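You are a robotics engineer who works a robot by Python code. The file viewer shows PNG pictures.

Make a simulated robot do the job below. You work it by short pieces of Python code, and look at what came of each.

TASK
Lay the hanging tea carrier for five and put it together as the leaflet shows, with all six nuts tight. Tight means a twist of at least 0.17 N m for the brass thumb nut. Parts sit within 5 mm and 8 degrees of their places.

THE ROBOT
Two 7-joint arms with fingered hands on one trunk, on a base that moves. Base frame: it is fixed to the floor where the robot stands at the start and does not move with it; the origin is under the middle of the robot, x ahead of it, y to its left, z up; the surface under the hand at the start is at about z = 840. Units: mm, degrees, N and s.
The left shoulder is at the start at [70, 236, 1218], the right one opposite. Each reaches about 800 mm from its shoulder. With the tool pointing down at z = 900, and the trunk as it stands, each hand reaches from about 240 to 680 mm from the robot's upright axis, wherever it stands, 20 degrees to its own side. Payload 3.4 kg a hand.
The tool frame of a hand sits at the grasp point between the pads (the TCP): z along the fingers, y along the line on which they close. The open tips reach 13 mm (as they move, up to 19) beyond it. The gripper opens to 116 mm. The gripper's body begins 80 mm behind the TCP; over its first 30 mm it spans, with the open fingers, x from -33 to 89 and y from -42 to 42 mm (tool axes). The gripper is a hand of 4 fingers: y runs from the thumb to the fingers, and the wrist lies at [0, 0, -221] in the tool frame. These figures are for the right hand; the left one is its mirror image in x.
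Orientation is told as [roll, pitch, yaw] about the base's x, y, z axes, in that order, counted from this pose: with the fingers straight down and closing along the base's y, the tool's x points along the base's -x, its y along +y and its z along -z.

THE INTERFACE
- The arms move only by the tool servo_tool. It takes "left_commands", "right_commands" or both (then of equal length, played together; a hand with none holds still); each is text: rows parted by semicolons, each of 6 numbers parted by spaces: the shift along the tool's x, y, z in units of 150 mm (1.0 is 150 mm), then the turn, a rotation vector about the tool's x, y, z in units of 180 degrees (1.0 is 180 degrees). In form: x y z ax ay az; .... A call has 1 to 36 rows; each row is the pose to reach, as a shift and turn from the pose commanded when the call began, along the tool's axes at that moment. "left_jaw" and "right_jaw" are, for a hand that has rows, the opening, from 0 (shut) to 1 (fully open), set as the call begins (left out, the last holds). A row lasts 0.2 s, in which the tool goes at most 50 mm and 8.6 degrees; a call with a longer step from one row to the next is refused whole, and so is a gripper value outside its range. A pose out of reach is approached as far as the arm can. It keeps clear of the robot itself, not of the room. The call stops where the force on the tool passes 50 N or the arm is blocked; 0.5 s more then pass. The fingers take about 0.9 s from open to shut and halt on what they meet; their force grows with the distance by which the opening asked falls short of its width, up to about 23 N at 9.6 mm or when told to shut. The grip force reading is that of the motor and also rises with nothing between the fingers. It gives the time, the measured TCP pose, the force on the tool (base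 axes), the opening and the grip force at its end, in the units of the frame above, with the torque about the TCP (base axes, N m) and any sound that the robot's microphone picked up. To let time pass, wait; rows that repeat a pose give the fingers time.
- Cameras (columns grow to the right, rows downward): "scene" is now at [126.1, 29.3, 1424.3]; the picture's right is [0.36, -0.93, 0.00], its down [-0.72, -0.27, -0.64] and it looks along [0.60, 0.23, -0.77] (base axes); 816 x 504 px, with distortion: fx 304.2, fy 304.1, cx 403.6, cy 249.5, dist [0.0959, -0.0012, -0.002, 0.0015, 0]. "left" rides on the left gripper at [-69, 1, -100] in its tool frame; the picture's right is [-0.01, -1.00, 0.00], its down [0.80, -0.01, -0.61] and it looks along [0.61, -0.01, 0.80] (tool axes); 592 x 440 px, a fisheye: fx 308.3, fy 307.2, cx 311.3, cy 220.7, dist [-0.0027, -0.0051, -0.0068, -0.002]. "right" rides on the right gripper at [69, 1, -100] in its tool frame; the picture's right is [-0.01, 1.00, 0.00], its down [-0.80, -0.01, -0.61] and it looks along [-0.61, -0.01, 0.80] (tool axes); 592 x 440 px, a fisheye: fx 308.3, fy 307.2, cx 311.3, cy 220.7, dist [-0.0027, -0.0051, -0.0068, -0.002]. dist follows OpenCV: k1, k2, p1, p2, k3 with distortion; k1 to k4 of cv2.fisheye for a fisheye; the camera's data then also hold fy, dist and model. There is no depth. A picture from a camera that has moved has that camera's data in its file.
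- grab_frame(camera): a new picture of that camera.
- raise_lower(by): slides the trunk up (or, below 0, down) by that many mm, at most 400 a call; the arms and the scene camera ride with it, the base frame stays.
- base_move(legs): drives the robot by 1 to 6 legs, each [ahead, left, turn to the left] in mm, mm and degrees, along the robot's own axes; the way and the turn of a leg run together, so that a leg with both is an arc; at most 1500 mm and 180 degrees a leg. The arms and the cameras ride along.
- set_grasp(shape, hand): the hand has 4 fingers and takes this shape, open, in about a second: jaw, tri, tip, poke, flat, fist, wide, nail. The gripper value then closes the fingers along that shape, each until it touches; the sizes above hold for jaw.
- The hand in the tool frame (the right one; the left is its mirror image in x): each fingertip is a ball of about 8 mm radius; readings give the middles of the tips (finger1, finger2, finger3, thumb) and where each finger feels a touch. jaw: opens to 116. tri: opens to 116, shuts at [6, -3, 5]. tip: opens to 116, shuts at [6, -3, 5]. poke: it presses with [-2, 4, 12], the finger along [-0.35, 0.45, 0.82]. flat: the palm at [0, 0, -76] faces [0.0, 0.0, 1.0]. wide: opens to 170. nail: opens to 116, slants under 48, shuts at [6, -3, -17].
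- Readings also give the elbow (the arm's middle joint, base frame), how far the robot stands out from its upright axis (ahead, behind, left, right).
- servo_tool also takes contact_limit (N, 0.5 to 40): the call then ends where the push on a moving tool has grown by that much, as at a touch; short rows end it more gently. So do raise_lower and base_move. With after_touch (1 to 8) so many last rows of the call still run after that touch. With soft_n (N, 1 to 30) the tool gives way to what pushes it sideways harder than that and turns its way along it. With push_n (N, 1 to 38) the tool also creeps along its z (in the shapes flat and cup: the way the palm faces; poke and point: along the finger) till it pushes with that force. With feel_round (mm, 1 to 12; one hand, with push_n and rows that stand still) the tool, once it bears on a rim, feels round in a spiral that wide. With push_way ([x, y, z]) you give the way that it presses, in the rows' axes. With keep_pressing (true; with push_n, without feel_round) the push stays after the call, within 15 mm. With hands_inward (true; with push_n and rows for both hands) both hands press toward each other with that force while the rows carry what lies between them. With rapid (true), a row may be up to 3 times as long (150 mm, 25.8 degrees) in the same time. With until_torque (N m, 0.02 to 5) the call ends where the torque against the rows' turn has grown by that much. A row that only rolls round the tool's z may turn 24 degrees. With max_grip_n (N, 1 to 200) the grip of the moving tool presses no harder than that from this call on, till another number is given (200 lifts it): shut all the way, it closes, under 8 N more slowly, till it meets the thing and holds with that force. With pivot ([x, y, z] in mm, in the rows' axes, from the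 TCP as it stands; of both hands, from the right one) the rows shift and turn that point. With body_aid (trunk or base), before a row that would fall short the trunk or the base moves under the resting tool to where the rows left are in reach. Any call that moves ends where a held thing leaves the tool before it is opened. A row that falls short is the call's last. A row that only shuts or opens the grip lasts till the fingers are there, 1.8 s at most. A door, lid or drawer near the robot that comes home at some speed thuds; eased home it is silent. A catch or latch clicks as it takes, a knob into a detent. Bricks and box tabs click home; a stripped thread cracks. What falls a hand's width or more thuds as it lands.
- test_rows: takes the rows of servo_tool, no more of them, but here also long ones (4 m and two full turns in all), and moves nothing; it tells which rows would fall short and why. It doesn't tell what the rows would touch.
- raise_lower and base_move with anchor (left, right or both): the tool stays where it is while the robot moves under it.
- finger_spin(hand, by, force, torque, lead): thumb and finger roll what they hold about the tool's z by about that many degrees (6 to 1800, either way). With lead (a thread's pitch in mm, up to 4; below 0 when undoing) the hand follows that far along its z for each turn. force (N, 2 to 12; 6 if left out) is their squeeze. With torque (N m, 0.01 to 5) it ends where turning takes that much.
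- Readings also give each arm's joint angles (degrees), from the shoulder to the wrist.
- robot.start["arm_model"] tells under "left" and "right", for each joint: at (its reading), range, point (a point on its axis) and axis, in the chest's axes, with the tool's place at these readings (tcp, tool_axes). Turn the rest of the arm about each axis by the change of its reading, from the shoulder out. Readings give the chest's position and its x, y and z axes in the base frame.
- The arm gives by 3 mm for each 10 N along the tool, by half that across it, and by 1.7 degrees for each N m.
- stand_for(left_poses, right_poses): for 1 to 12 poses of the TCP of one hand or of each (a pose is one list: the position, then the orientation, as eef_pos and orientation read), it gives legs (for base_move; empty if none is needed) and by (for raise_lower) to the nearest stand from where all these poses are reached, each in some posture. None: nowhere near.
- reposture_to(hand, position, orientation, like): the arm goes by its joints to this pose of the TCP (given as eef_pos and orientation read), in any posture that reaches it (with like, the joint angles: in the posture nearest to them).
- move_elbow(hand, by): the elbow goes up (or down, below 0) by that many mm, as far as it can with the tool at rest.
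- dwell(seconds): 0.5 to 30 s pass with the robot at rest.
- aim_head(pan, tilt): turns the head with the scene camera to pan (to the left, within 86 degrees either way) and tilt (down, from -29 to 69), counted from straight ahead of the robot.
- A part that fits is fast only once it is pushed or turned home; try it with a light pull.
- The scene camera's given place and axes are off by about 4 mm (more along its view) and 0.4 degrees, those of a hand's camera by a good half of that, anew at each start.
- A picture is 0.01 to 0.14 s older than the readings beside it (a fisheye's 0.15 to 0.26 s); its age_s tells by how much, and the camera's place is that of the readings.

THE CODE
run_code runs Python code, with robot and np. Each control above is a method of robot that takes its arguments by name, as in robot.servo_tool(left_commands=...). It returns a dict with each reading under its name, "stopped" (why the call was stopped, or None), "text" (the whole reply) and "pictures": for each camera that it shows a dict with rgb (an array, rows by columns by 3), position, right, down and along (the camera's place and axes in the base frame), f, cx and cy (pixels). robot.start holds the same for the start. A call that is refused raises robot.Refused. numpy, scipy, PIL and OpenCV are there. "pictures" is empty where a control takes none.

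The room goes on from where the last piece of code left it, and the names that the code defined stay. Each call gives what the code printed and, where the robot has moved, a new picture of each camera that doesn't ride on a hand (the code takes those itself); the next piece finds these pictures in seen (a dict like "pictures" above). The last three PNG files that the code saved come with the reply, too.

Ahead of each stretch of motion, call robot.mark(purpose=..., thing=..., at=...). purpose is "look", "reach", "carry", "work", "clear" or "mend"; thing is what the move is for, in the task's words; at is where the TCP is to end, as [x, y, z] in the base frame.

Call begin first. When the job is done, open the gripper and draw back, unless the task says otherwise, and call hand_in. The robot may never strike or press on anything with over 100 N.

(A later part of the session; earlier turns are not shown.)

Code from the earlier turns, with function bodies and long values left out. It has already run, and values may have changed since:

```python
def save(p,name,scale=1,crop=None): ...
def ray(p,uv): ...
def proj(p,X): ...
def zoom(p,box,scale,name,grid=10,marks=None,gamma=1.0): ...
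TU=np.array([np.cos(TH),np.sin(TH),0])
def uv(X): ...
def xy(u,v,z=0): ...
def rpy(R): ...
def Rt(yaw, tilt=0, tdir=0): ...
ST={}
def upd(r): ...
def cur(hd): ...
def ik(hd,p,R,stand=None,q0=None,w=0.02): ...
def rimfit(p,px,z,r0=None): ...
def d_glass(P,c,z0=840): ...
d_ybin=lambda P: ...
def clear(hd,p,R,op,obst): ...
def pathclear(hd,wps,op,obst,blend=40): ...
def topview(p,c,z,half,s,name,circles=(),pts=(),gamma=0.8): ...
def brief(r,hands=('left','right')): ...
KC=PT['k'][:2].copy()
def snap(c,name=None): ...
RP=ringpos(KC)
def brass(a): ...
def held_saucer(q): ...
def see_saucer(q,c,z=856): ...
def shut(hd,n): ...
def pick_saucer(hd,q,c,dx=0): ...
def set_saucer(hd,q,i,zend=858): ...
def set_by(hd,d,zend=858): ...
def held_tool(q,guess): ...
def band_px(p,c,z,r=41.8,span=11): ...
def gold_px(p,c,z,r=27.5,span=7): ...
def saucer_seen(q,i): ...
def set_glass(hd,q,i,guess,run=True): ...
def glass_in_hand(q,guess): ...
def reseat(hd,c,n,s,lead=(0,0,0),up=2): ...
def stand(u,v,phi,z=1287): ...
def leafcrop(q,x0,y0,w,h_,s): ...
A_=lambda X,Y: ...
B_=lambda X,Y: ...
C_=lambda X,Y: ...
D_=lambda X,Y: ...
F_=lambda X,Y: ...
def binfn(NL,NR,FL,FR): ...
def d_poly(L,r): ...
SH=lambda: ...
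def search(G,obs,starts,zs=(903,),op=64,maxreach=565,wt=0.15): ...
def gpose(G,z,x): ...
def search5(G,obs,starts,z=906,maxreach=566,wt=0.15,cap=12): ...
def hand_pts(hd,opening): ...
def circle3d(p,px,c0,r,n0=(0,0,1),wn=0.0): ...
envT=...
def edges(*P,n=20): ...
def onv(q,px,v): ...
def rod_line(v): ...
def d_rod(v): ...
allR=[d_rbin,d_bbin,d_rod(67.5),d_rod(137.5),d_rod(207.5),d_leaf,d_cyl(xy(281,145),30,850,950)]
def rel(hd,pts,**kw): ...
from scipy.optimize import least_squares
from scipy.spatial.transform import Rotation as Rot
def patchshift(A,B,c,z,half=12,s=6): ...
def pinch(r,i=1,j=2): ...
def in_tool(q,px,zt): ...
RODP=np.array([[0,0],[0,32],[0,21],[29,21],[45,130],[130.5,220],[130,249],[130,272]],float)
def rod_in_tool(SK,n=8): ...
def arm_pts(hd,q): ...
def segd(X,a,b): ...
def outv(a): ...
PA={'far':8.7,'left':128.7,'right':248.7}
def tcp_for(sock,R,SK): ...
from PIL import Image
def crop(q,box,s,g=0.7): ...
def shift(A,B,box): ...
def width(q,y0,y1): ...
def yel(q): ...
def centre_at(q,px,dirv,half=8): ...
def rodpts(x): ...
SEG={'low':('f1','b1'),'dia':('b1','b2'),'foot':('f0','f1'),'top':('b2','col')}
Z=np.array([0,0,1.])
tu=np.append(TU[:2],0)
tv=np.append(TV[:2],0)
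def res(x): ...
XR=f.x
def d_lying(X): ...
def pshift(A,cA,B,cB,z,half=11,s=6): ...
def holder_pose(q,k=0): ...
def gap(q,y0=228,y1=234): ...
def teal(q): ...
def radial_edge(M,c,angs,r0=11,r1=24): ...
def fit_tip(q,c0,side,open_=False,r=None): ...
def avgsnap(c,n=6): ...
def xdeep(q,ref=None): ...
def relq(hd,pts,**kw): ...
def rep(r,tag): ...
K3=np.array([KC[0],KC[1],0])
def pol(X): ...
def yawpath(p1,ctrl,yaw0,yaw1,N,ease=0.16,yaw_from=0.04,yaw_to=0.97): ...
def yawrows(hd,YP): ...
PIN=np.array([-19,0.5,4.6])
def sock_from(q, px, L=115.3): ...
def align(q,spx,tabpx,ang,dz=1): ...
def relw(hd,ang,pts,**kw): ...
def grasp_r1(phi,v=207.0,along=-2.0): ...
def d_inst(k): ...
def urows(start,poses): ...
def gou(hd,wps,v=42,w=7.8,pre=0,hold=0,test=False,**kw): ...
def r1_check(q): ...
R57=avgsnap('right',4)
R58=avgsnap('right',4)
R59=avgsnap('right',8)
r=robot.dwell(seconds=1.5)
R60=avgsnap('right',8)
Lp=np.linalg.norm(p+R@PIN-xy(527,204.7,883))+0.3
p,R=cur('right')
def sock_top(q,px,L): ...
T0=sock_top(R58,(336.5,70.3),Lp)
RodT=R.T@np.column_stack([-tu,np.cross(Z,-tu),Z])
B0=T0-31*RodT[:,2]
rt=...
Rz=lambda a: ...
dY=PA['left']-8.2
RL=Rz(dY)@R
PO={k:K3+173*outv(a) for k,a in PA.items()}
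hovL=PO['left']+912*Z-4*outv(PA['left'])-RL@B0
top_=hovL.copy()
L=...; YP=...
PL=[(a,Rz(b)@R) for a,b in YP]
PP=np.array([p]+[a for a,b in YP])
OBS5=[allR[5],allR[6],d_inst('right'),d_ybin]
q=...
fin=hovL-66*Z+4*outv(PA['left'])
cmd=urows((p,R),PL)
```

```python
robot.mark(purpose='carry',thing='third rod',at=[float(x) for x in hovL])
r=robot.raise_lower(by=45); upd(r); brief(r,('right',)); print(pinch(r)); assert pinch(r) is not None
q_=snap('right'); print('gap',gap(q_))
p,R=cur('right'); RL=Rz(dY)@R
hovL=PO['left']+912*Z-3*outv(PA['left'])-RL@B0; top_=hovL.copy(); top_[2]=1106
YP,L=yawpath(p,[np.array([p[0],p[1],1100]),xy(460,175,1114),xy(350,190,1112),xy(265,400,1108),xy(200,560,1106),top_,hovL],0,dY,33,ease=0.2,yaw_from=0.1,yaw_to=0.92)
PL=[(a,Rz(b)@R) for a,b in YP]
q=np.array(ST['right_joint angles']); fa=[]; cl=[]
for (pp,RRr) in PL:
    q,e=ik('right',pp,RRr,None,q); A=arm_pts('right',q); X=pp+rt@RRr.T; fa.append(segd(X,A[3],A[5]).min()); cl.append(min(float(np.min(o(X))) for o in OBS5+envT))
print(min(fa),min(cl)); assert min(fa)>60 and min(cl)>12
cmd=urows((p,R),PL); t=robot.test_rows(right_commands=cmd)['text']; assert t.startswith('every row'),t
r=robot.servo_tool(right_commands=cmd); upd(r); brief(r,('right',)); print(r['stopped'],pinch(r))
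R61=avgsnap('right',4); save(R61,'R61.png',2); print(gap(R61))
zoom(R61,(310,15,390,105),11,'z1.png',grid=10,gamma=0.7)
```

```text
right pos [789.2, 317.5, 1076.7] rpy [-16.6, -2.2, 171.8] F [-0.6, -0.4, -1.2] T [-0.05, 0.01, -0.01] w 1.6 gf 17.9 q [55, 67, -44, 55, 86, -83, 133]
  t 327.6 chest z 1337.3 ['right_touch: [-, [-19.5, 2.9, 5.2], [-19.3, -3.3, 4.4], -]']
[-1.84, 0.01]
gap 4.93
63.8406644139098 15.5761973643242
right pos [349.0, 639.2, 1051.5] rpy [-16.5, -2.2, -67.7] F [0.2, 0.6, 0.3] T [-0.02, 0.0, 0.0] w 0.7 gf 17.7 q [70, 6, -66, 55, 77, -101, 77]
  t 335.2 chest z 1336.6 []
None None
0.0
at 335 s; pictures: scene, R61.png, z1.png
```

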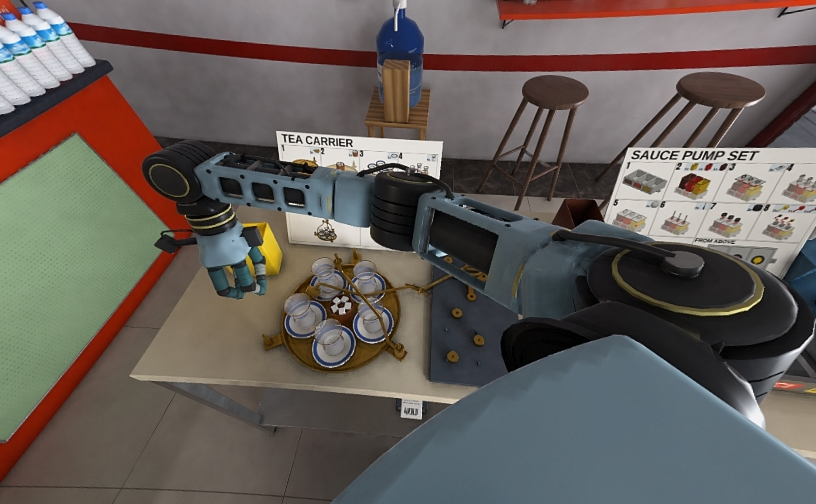

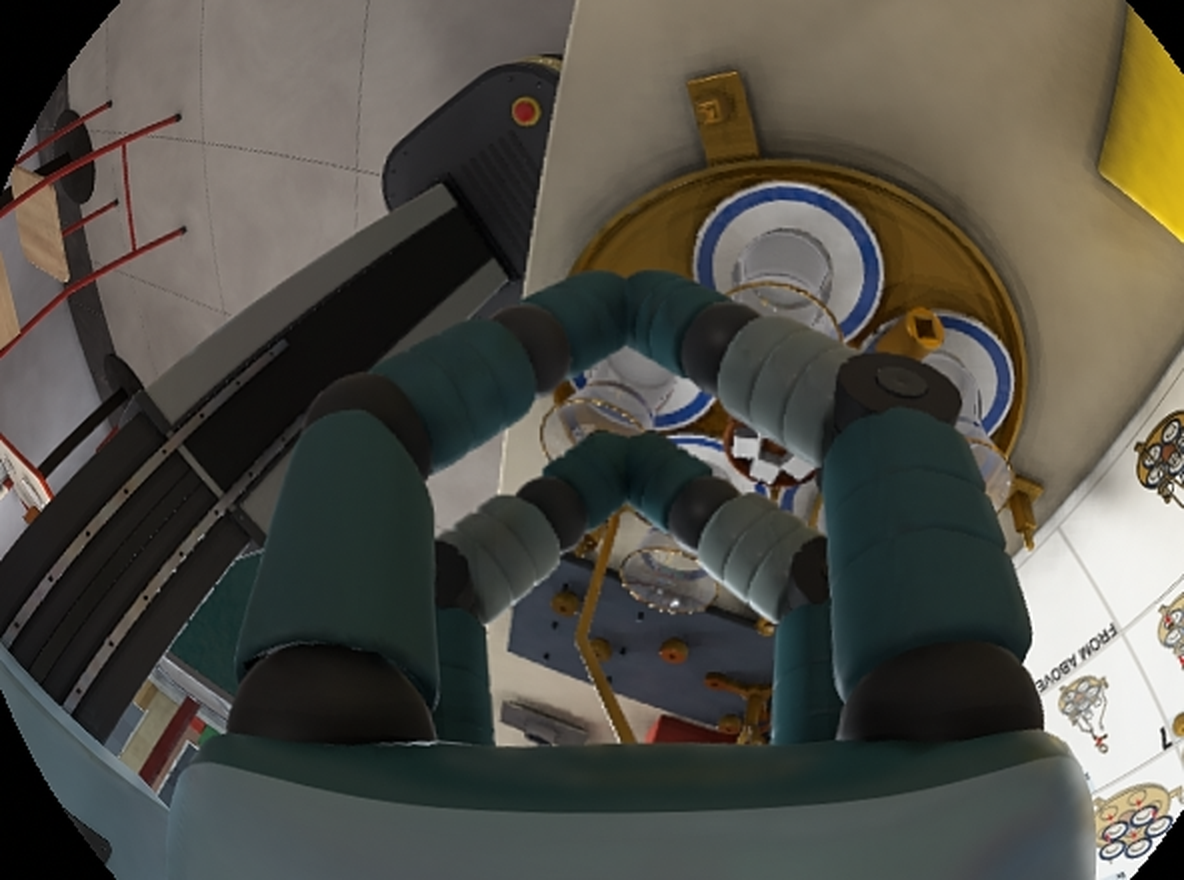

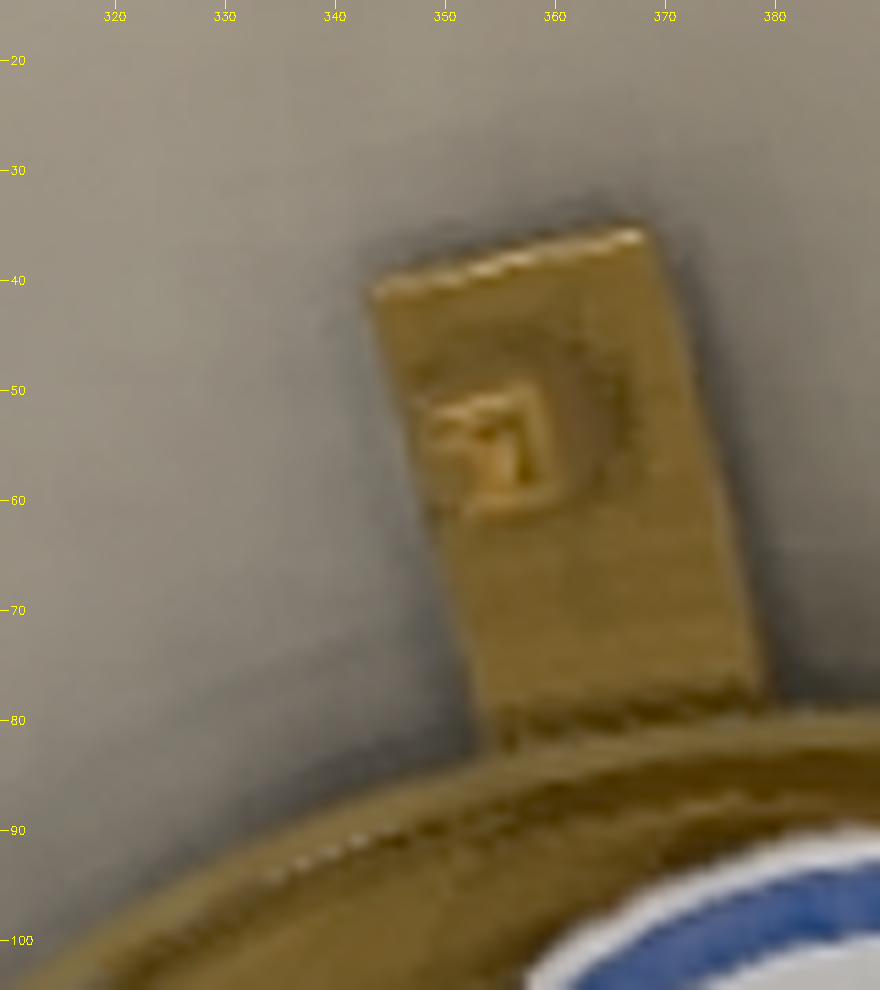

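```python
print([l for l in r['text'].split('\n') if not l.startswith(('left','right','chest','head','stands','robot','trunk'))])
S9=avgsnap('scene',4)
zoom(S9,(255,235,445,380),6,'z1.png',grid=10,gamma=0.8)
zoom(S9,(295,245,435,325),9,'z2.png',grid=10,gamma=0.8)
zoom(R61,(330,80,540,330),5,'z3.png',grid=10,gamma=0.8)
```

```text
['time: 335.2']
at 335 s; pictures: z1.png, z2.png, z3.png
```

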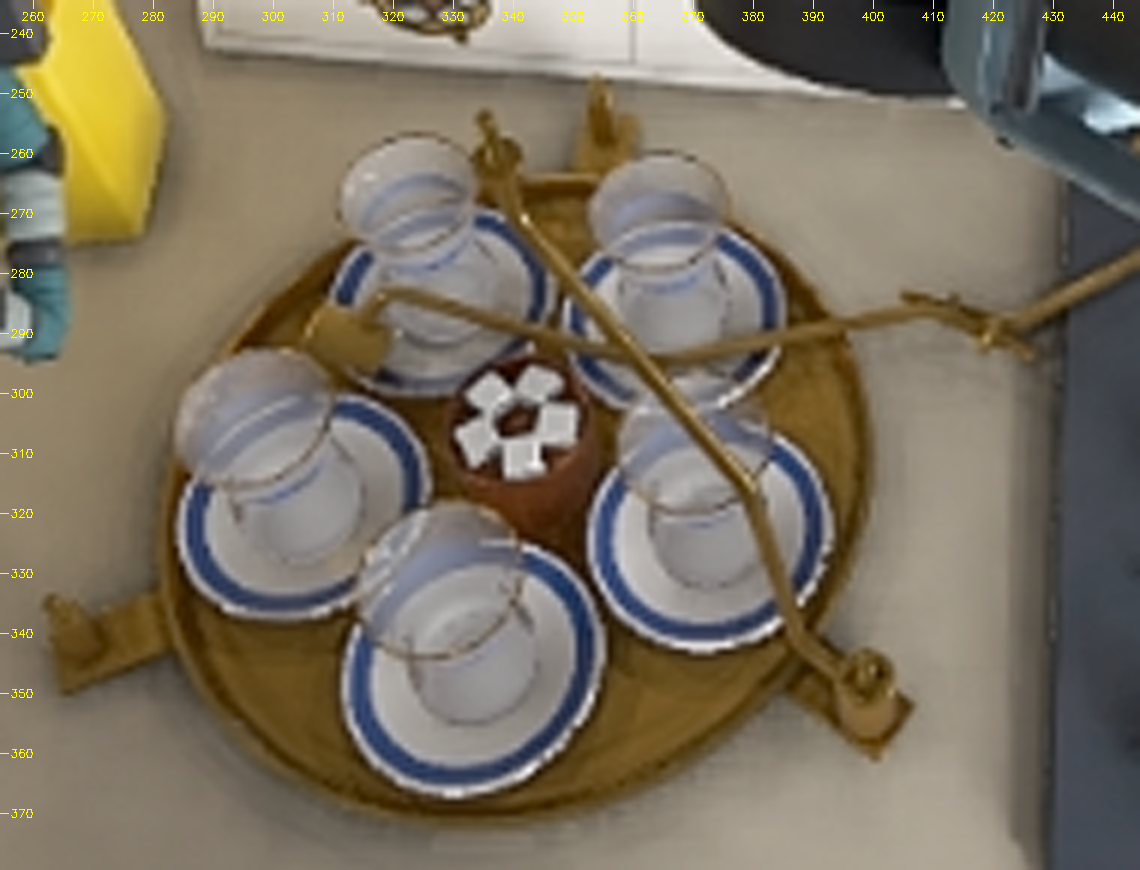

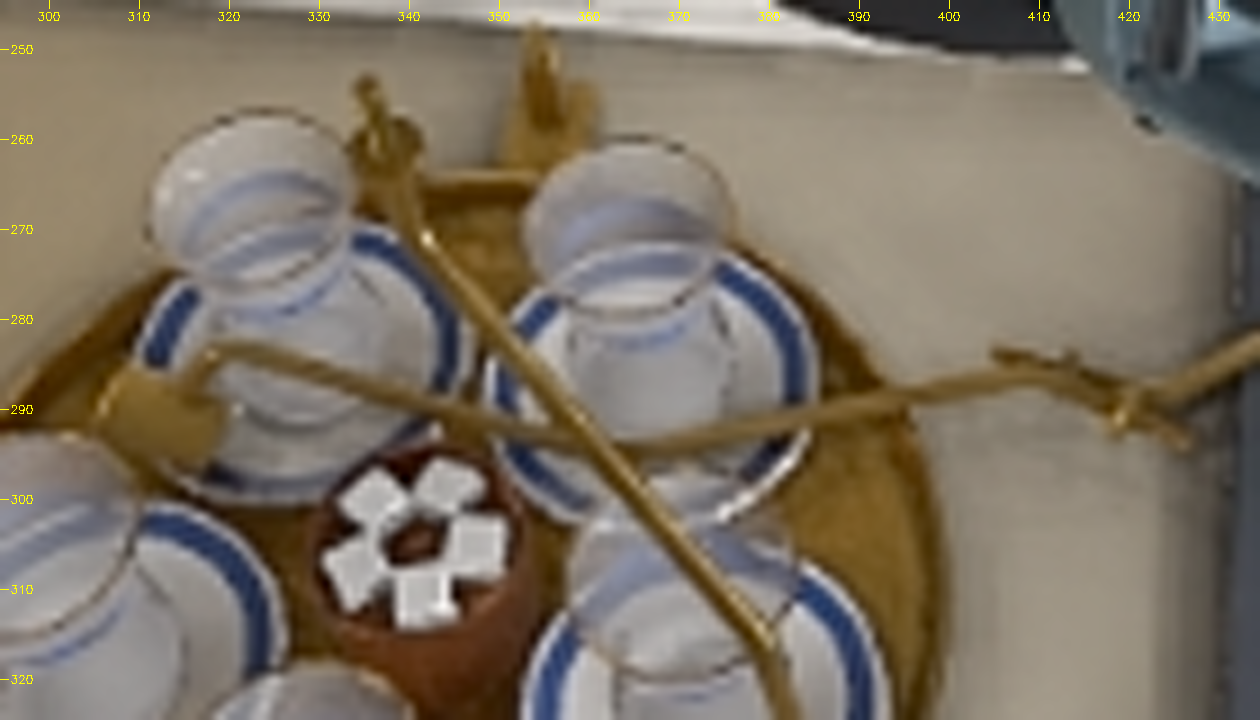

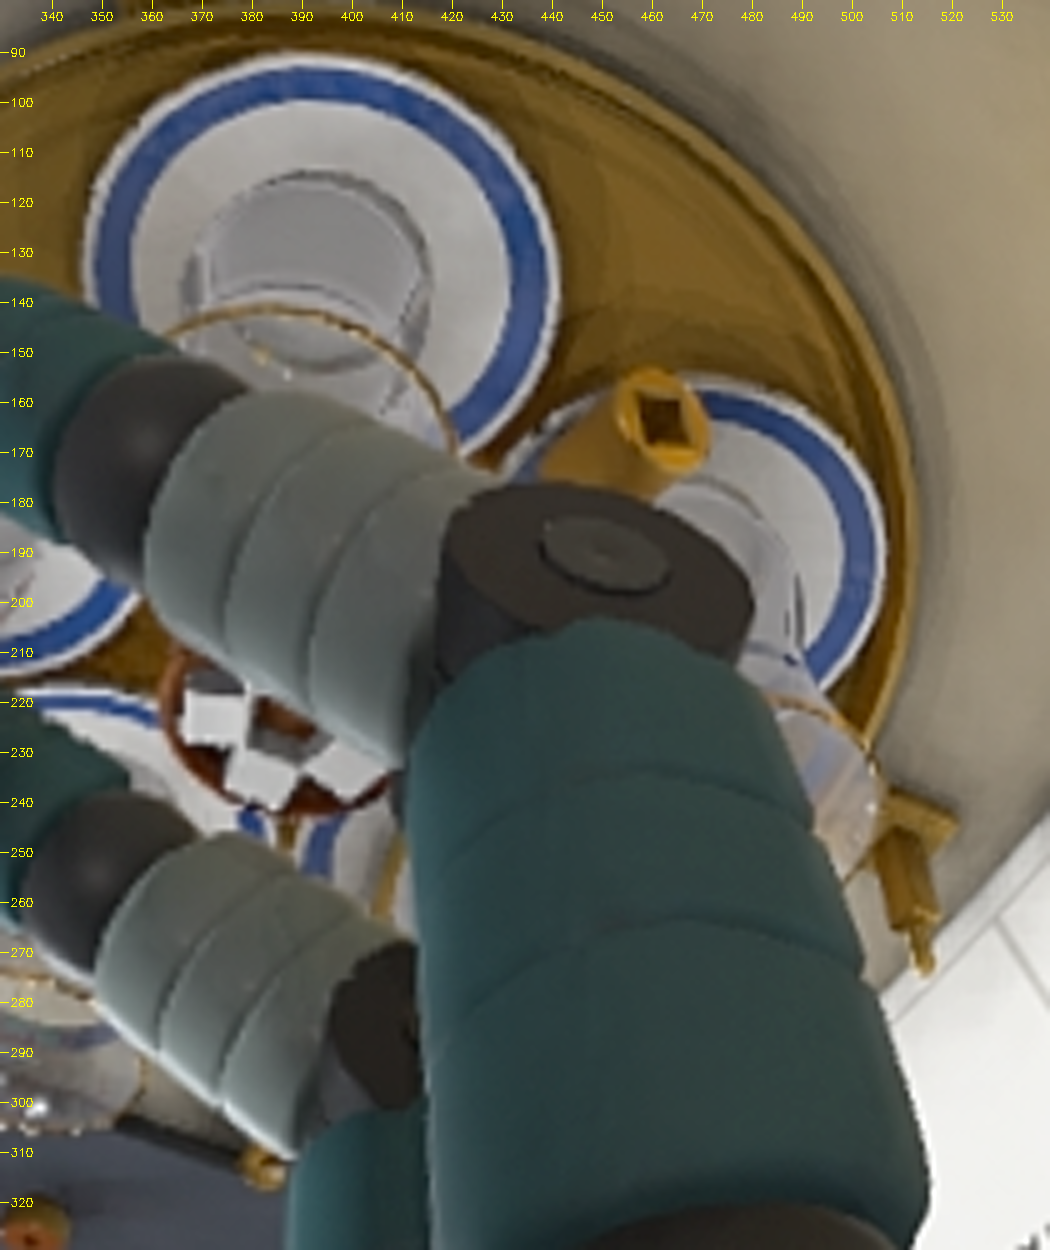

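```python
OBS6=[d_inst('right'),allR[5],allR[6],d_ybin]+envT
w1=[(xy(165,545,1125),Rt(-80))]
w2=[(xy(285,420,1075),Rt(-84))]
print(pathclear('right',w1,70,OBS6))
robot.mark(purpose='mend',thing='fallen rod on the tray',at=[float(x) for x in w2[0][0]])
r=gou('right',w1,right_jaw=76/116)
R62=avgsnap('right',3); S10=snap('scene')
print(pathclear('right',w2,76,OBS6))
r=gou('right',w2)
R63=avgsnap('right',3); S11=avgsnap('scene',3)
save(R62,'R62.png',2); save(R63,'R63.png',2)
```

```text
[ 86.  277.6 389.9 142.7 153.4 246.2 139.2 281.2 119.8  91.3 132.4 176.3 184.6]
right pos [415.6, 611.7, 1123.9] rpy [-0.1, 0.3, -80.2] F [0.2, 0.1, 0.3] T [0.0, -0.02, -0.04] w 76.0 gf 0.1 q [74, 22, -66, 80, 72, -104, 97]
  t 337.0 chest z 1336.4 []
[ 25.8 151.4 254.5 175.7 170.2 167.9 221.9 240.1 133.2 151.8 164.2 127.7 143.1]
right pos [551.7, 501.2, 1075.0] rpy [-0.3, 0.0, -83.8] F [0.0, 0.3, -0.5] T [0.0, 0.01, -0.01] w 76.0 gf 0.1 q [65, 47, -62, 88, 73, -98, 83]
  t 338.8 chest z 1338.1 []
at 339 s; pictures: scene, R62.png, R63.png
```

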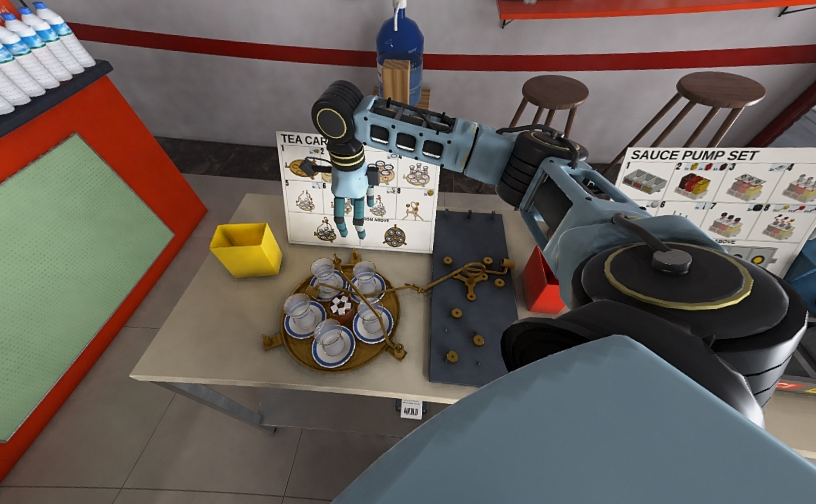

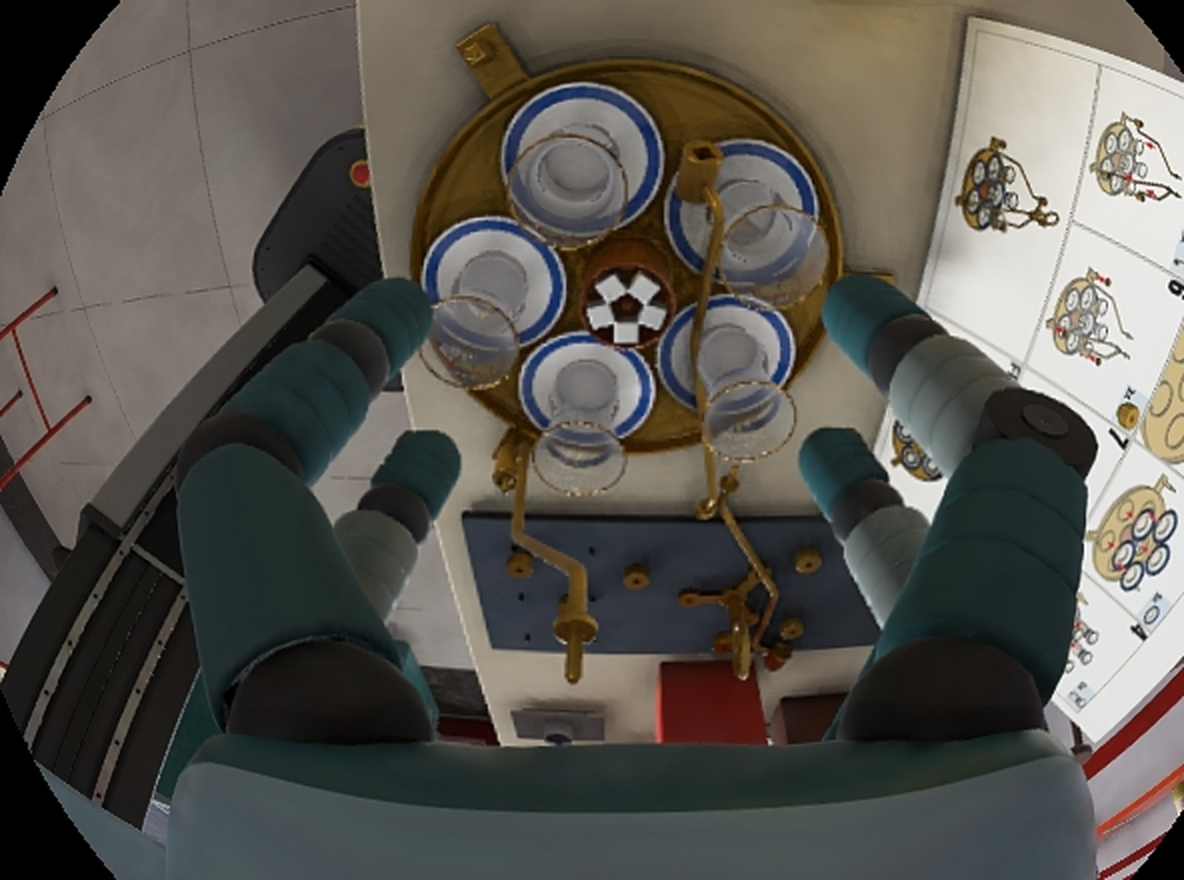

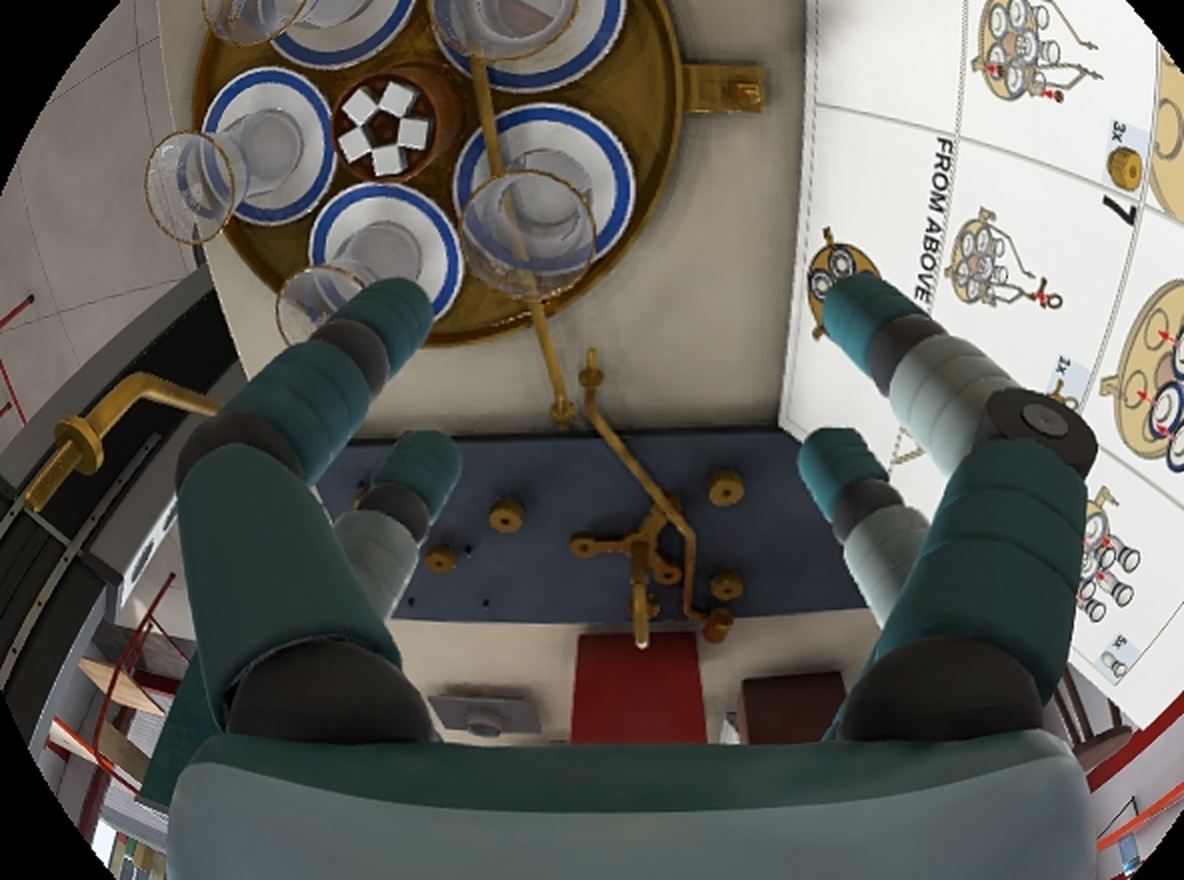

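```python
zoom(R62,(325,60,395,270),5,'z1.png',grid=10,gamma=0.8)
zoom(R63,(205,0,315,225),5,'z2.png',grid=10,gamma=0.8)
zoom(S11,(298,265,435,310),10,'z3.png',grid=10,gamma=0.8)
```

```text
at 339 s; pictures: z1.png, z2.png, z3.png
```

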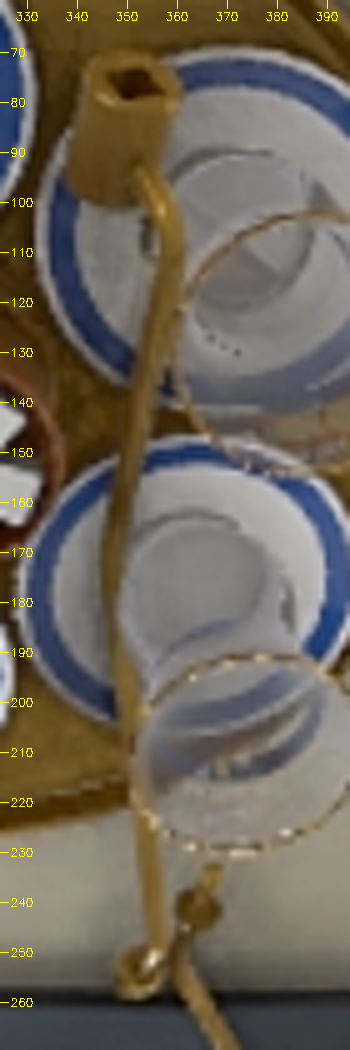

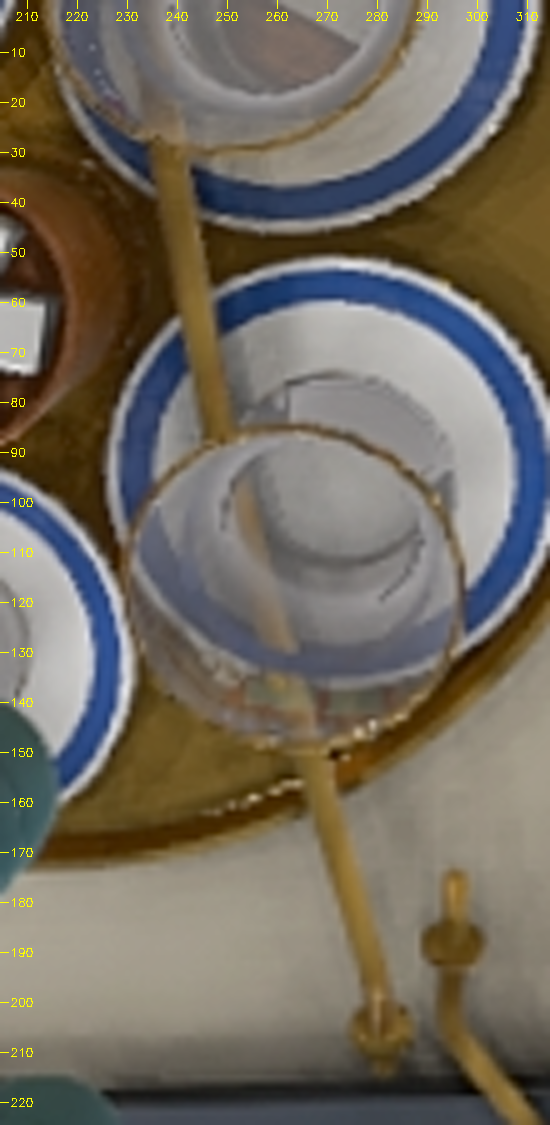

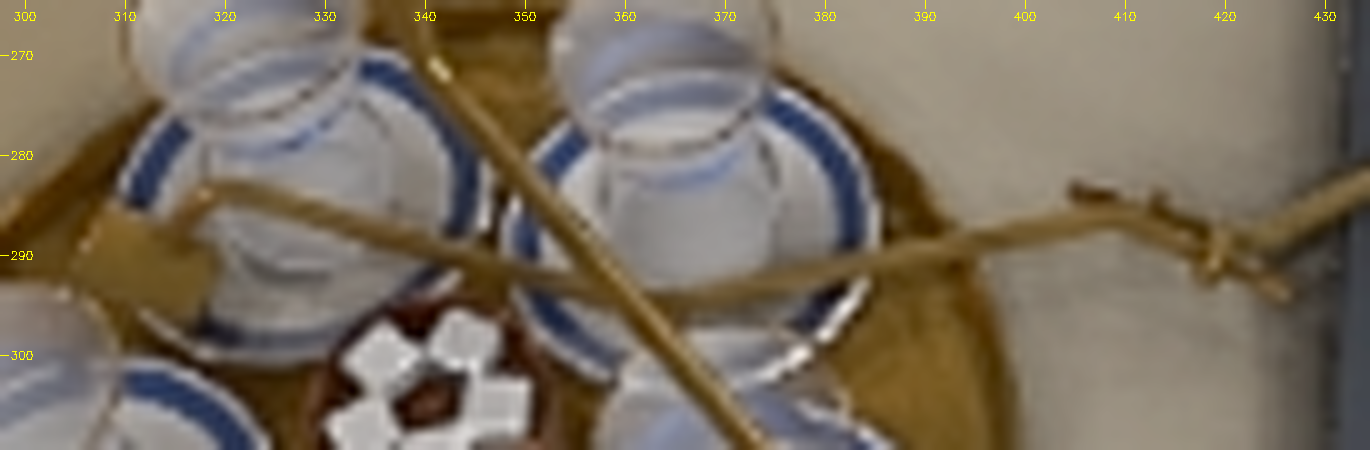

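```python
OB=[]
for q,seg,pts in [(R62,'low',[(357.3,115),(354.6,130),(351.4,145),(348.4,160)]),(R62,'dia',[(348,190),(353.5,228),(355.4,243)]),(R62,'foot',[(355,97.5)]),
                  (R63,'low',[(238.7,32),(242,50),(245.3,68),(248,83)]),(R63,'dia',[(267.8,154),(271.8,168),(275.8,182),(279.3,194)]),
                  (S11,'low',[(328,285.6),(338,288.4),(350,292)]),(S11,'dia',[(372,293.6),(385,290.6),(397,288),(403,286.6)]),(S11,'top',[(414,287.7)]),(S11,'foot',[(317,286)])]:
    for p_ in pts: OB.append((q,seg,np.array(p_,float)))
OPi=[(R62,'sb',(351.3,76.5)),(R62,'col',(352.5,255)),(R63,'col',(281,206)),(R63,'tip',(281.3,213.3)),(S11,'col',(419,290.3)),(S11,'tip',(426,293.8)),(S11,'sb',(307.5,289)),(S11,'st',(317,293)),(R61,'sb',(462,163.5))]
shB=np.array([30,17,46,129.5,131,221.5,249,271.5,30.5])
def resB(x):
    P,_=rodpts(x); o=[]
    for q,seg,c in OB:
        a,b=P[SEG[seg][0]],P[SEG[seg][1]]; d=np.asarray(ray(q,c)).reshape(3); n=np.cross(b-a,d); n/=np.linalg.norm(n)
        o.append((a-np.array(q['position']))@n/1.0)
    for q,k,c in OPi:
        d=np.asarray(ray(q,c)).reshape(3); v=P[k]-np.array(q['position']); o+=list((v-d*(v@d))/1.5)
    return np.array(o+list((x[6:]-shB)/2))
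k0=-tv*0.9-Z*0.42; k0/=np.linalg.norm(k0); i0=Z-k0*(Z@k0); i0/=np.linalg.norm(i0)
x0=np.concatenate([xy(215,545,900),Rot.from_matrix(np.column_stack([i0,np.cross(k0,i0),k0])).as_rotvec(),shB])
f=least_squares(resB,x0); XB=f.x; PB,RB=rodpts(XB)
print(np.round(XB[6:],1), np.round(f.fun,1))
for k,v in PB.items(): print(k,np.round(uv(v),1))
print('inward',np.round([RB[:,0]@tu,RB[:,0]@tv,RB[2,0]],2),'up',np.round([RB[:,2]@tu,RB[:,2]@tv,RB[2,2]],2))
print('rings',[np.round(uv(np.append(x[:2],0))[:2],1) for x in RP])
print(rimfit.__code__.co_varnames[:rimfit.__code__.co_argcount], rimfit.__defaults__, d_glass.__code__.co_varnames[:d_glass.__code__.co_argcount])
topview(R62,KC,936,150,3,'z1.png',circles=[(x,24) for x in RP],pts=[PB[k] for k in PB])
```

```text
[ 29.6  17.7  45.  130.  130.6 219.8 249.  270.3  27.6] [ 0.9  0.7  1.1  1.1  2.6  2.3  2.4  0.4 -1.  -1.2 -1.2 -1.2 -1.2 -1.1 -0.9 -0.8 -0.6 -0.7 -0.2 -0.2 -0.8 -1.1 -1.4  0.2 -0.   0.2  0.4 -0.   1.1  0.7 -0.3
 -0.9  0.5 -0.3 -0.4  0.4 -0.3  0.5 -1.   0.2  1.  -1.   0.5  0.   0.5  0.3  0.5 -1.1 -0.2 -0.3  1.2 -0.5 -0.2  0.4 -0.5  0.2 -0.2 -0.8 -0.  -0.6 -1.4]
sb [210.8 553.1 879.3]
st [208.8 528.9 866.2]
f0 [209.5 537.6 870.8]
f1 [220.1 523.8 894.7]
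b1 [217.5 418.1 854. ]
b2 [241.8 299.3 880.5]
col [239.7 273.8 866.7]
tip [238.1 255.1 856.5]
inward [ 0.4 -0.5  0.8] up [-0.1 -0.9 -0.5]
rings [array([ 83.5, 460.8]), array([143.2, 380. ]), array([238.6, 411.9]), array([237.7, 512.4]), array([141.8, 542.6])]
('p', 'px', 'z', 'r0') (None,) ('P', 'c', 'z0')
at 339 s; pictures: z1.png
```

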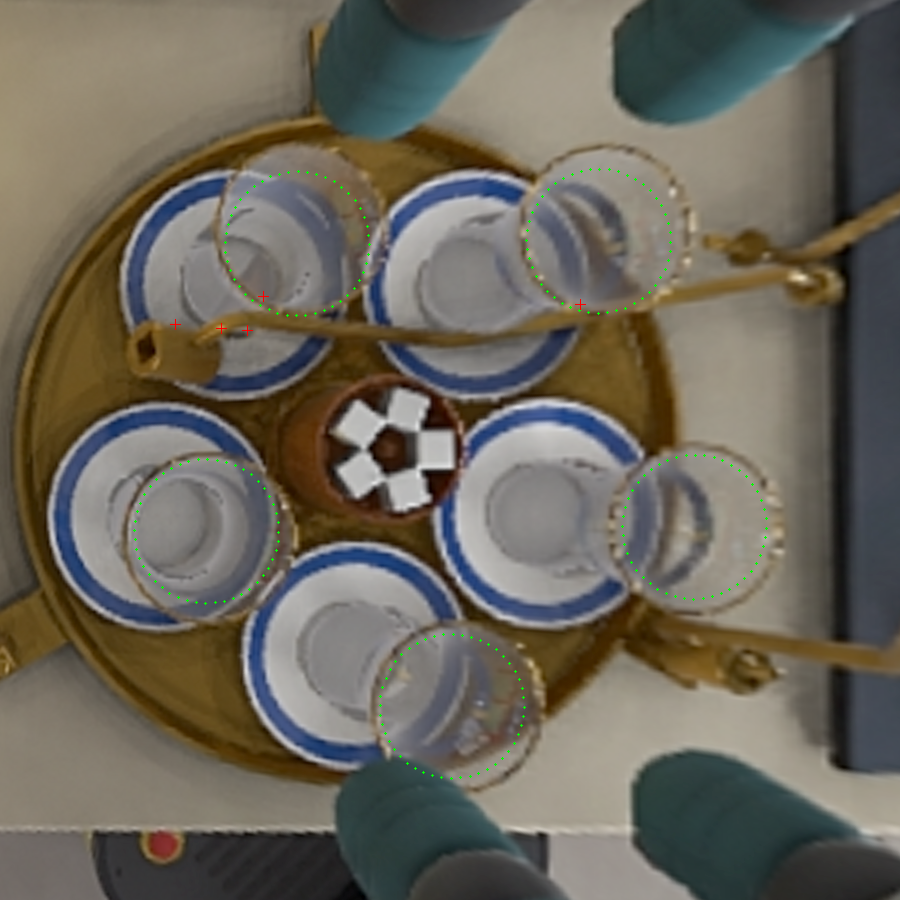

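```python
def rodframe(Rrod):
    i,k=Rrod[:,0],Rrod[:,2]; a=np.radians(46.6)
    ed=np.cos(a)*i+np.sin(a)*k; en=np.sin(a)*i-np.cos(a)*k; return ed,en,np.cross(i,k)
def frame(x,z): x=x/np.linalg.norm(x); z=z-x*(z@x); z/=np.linalg.norm(z); return np.column_stack([x,np.cross(z,x),z])
ed,en,es=rodframe(RB); print([np.round([e@tu,e@tv,e[2]],2) for e in (ed,en,es)])
GC=[np.array(x[:2]) for x in RP]; GC[2]=GC[2]+3*TU[:2]; GC[3]=GC[3]+3*TU[:2]
prof=np.array([[850,19],[862,21],[875,19],[888,17],[905,20],[922,25],[936,28]])
def d_gl(c):
    def f(X):
        rr=np.hypot(X[:,0]-c[0],X[:,1]-c[1]); zz=np.linspace(850,936,30); pr=np.interp(zz,prof[:,0],prof[:,1])
        return np.min(np.hypot(np.maximum(rr[:,None]-pr[None],0),X[:,2:3]-zz[None]),axis=1)
    return f
GL=[d_gl(c) for c in GC]
d_bowl=lambda X: np.hypot(np.maximum(np.hypot(X[:,0]-KC[0],X[:,1]-KC[1])-24,0),np.maximum(X[:,2]-903,0))
def d_A(X):
    P_=rodpts(XR)[0]; return np.minimum(d_lying(X),np.linalg.norm(X-P_['col'],axis=1)-10.5)
OBS7=GL+[d_bowl,d_inst('right'),d_A,allR[5]]
for gam in (24,14,8,0):
    Rg=frame(ed,-np.cos(np.radians(gam))*en+np.sin(np.radians(gam))*es); tg=PB['b1']+95*ed-5.3*Rg[:,2]
    q,e=ik('right',tg,Rg,None,np.array([50,60,-60,90,70,-70,-130.]))
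    print(gam,np.round(uv(tg),1),np.round(rpy(Rg),1),np.round(q),round(e,2),np.round(clear('right',tg,Rg,20,OBS7)),np.round(clear('right',tg+60*Z-14*tu,Rg,0,OBS7)))
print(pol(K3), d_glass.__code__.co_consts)
zoom(S11,(280,250,400,375),8,'z1.png',grid=10,gamma=0.8)
```

```text
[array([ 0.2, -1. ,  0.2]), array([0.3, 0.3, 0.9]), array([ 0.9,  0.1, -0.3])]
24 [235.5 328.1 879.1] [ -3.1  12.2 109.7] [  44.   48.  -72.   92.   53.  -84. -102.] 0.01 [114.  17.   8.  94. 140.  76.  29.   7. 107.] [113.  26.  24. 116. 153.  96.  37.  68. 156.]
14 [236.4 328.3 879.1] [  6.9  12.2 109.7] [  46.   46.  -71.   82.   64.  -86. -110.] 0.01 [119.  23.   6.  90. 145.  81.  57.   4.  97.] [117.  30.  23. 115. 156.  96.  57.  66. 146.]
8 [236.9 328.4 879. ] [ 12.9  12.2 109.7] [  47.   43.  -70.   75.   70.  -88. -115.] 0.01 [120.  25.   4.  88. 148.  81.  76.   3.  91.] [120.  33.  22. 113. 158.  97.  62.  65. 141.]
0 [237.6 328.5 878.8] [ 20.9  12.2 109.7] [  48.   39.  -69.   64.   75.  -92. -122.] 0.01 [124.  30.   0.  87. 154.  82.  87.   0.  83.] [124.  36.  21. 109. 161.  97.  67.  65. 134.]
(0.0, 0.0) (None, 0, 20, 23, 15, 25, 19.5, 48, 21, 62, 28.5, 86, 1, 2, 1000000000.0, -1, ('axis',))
at 339 s; pictures: z1.png
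```

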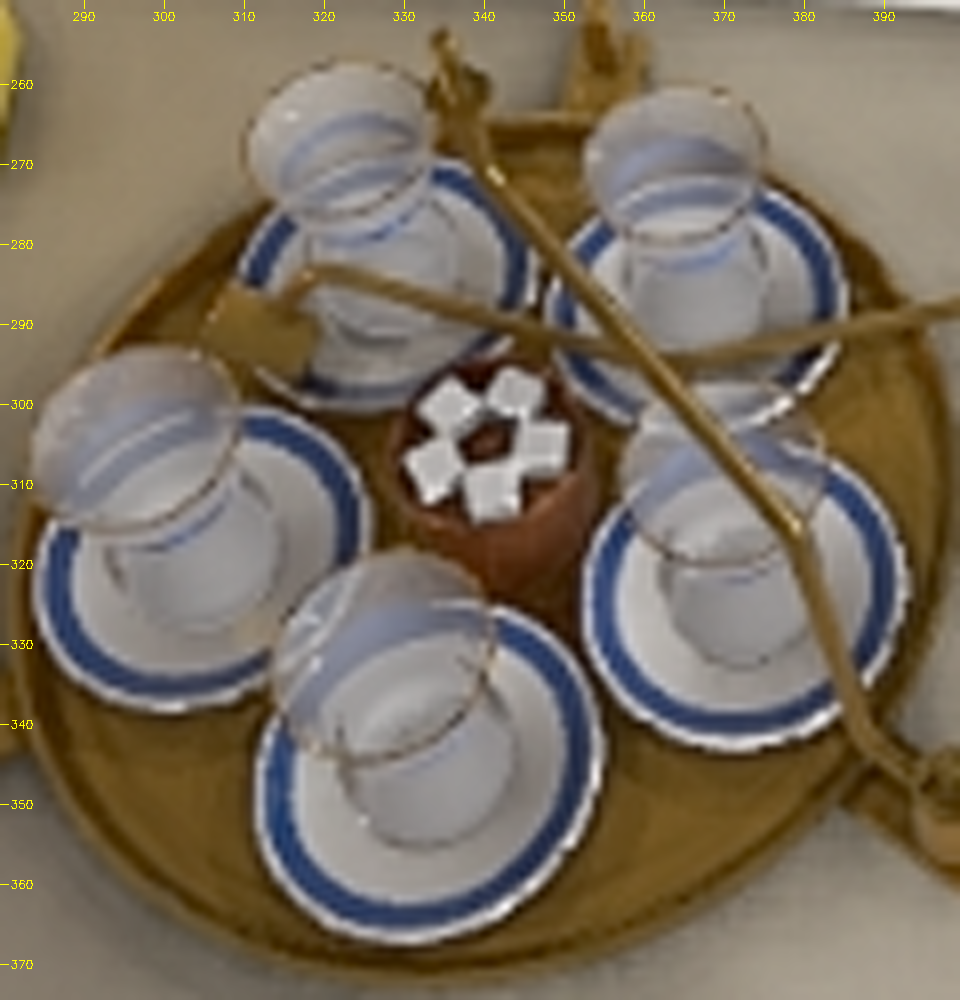

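```python
HP=hand_pts('right',20); print(type(HP), [np.shape(x) for x in HP] if isinstance(HP,tuple) else np.shape(HP))
Hh=HP[0] if isinstance(HP,tuple) else HP[:,:3]; Hr=HP[1] if isinstance(HP,tuple) else HP[:,3]
print(np.round(Hh.min(0)),np.round(Hh.max(0)))
for gam,s in ((24,95),(14,95),(14,99),(24,99)):
    Rg=frame(ed,-np.cos(np.radians(gam))*en+np.sin(np.radians(gam))*es); tg=PB['b1']+s*ed-5.3*Rg[:,2]
    X=tg+Hh@Rg.T
    for nm,o in (('glass',GL[2]),('A',d_A)):
        d=o(X)-Hr; k=np.argsort(d)[:1]; print(gam,s,nm,[(np.round(Hh[j]).tolist(),float(Hr[j]),round(float(d[j]),1),np.round(uv(X[j])).tolist()) for j in k])
S12=avgsnap('scene',3); zoom(S12,(300,70,400,250),6,'z1.png',grid=10,gamma=0.8,marks=[proj(S12,cur('right')[0]+cur('right')[1]@np.array(x)) for x in [(-33,0,-76),(-65,0,-80),(-65,0,-130),(-19,0,5),(69,0,-100),(0,0,-221),(-50,0,-80)]])
```

```text
<class 'numpy.ndarray'> (77, 4)
[ -38.  -43. -221.] [76. 43.  5.]
24 95 glass [([-38.0, 0.0, -85.0], 12.0, 8.5, [220.0, 381.0, 954.0])]
24 95 A [([19.0, -18.0, 5.0], 8.0, 7.3, [257.0, 313.0, 879.0])]
14 95 glass [([-38.0, 0.0, -85.0], 12.0, 5.6, [235.0, 384.0, 954.0])]
14 95 A [([19.0, -18.0, 5.0], 8.0, 4.4, [257.0, 312.0, 876.0])]
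14 99 glass [([-38.0, 0.0, -85.0], 12.0, 6.9, [236.0, 380.0, 954.0])]
14 99 A [([19.0, -18.0, 5.0], 8.0, 5.7, [258.0, 308.0, 877.0])]
24 99 glass [([-38.0, 0.0, -85.0], 12.0, 10.6, [221.0, 377.0, 955.0])]
24 99 A [([19.0, -18.0, 5.0], 8.0, 8.6, [258.0, 309.0, 880.0])]
at 339 s; pictures: z1.png
```

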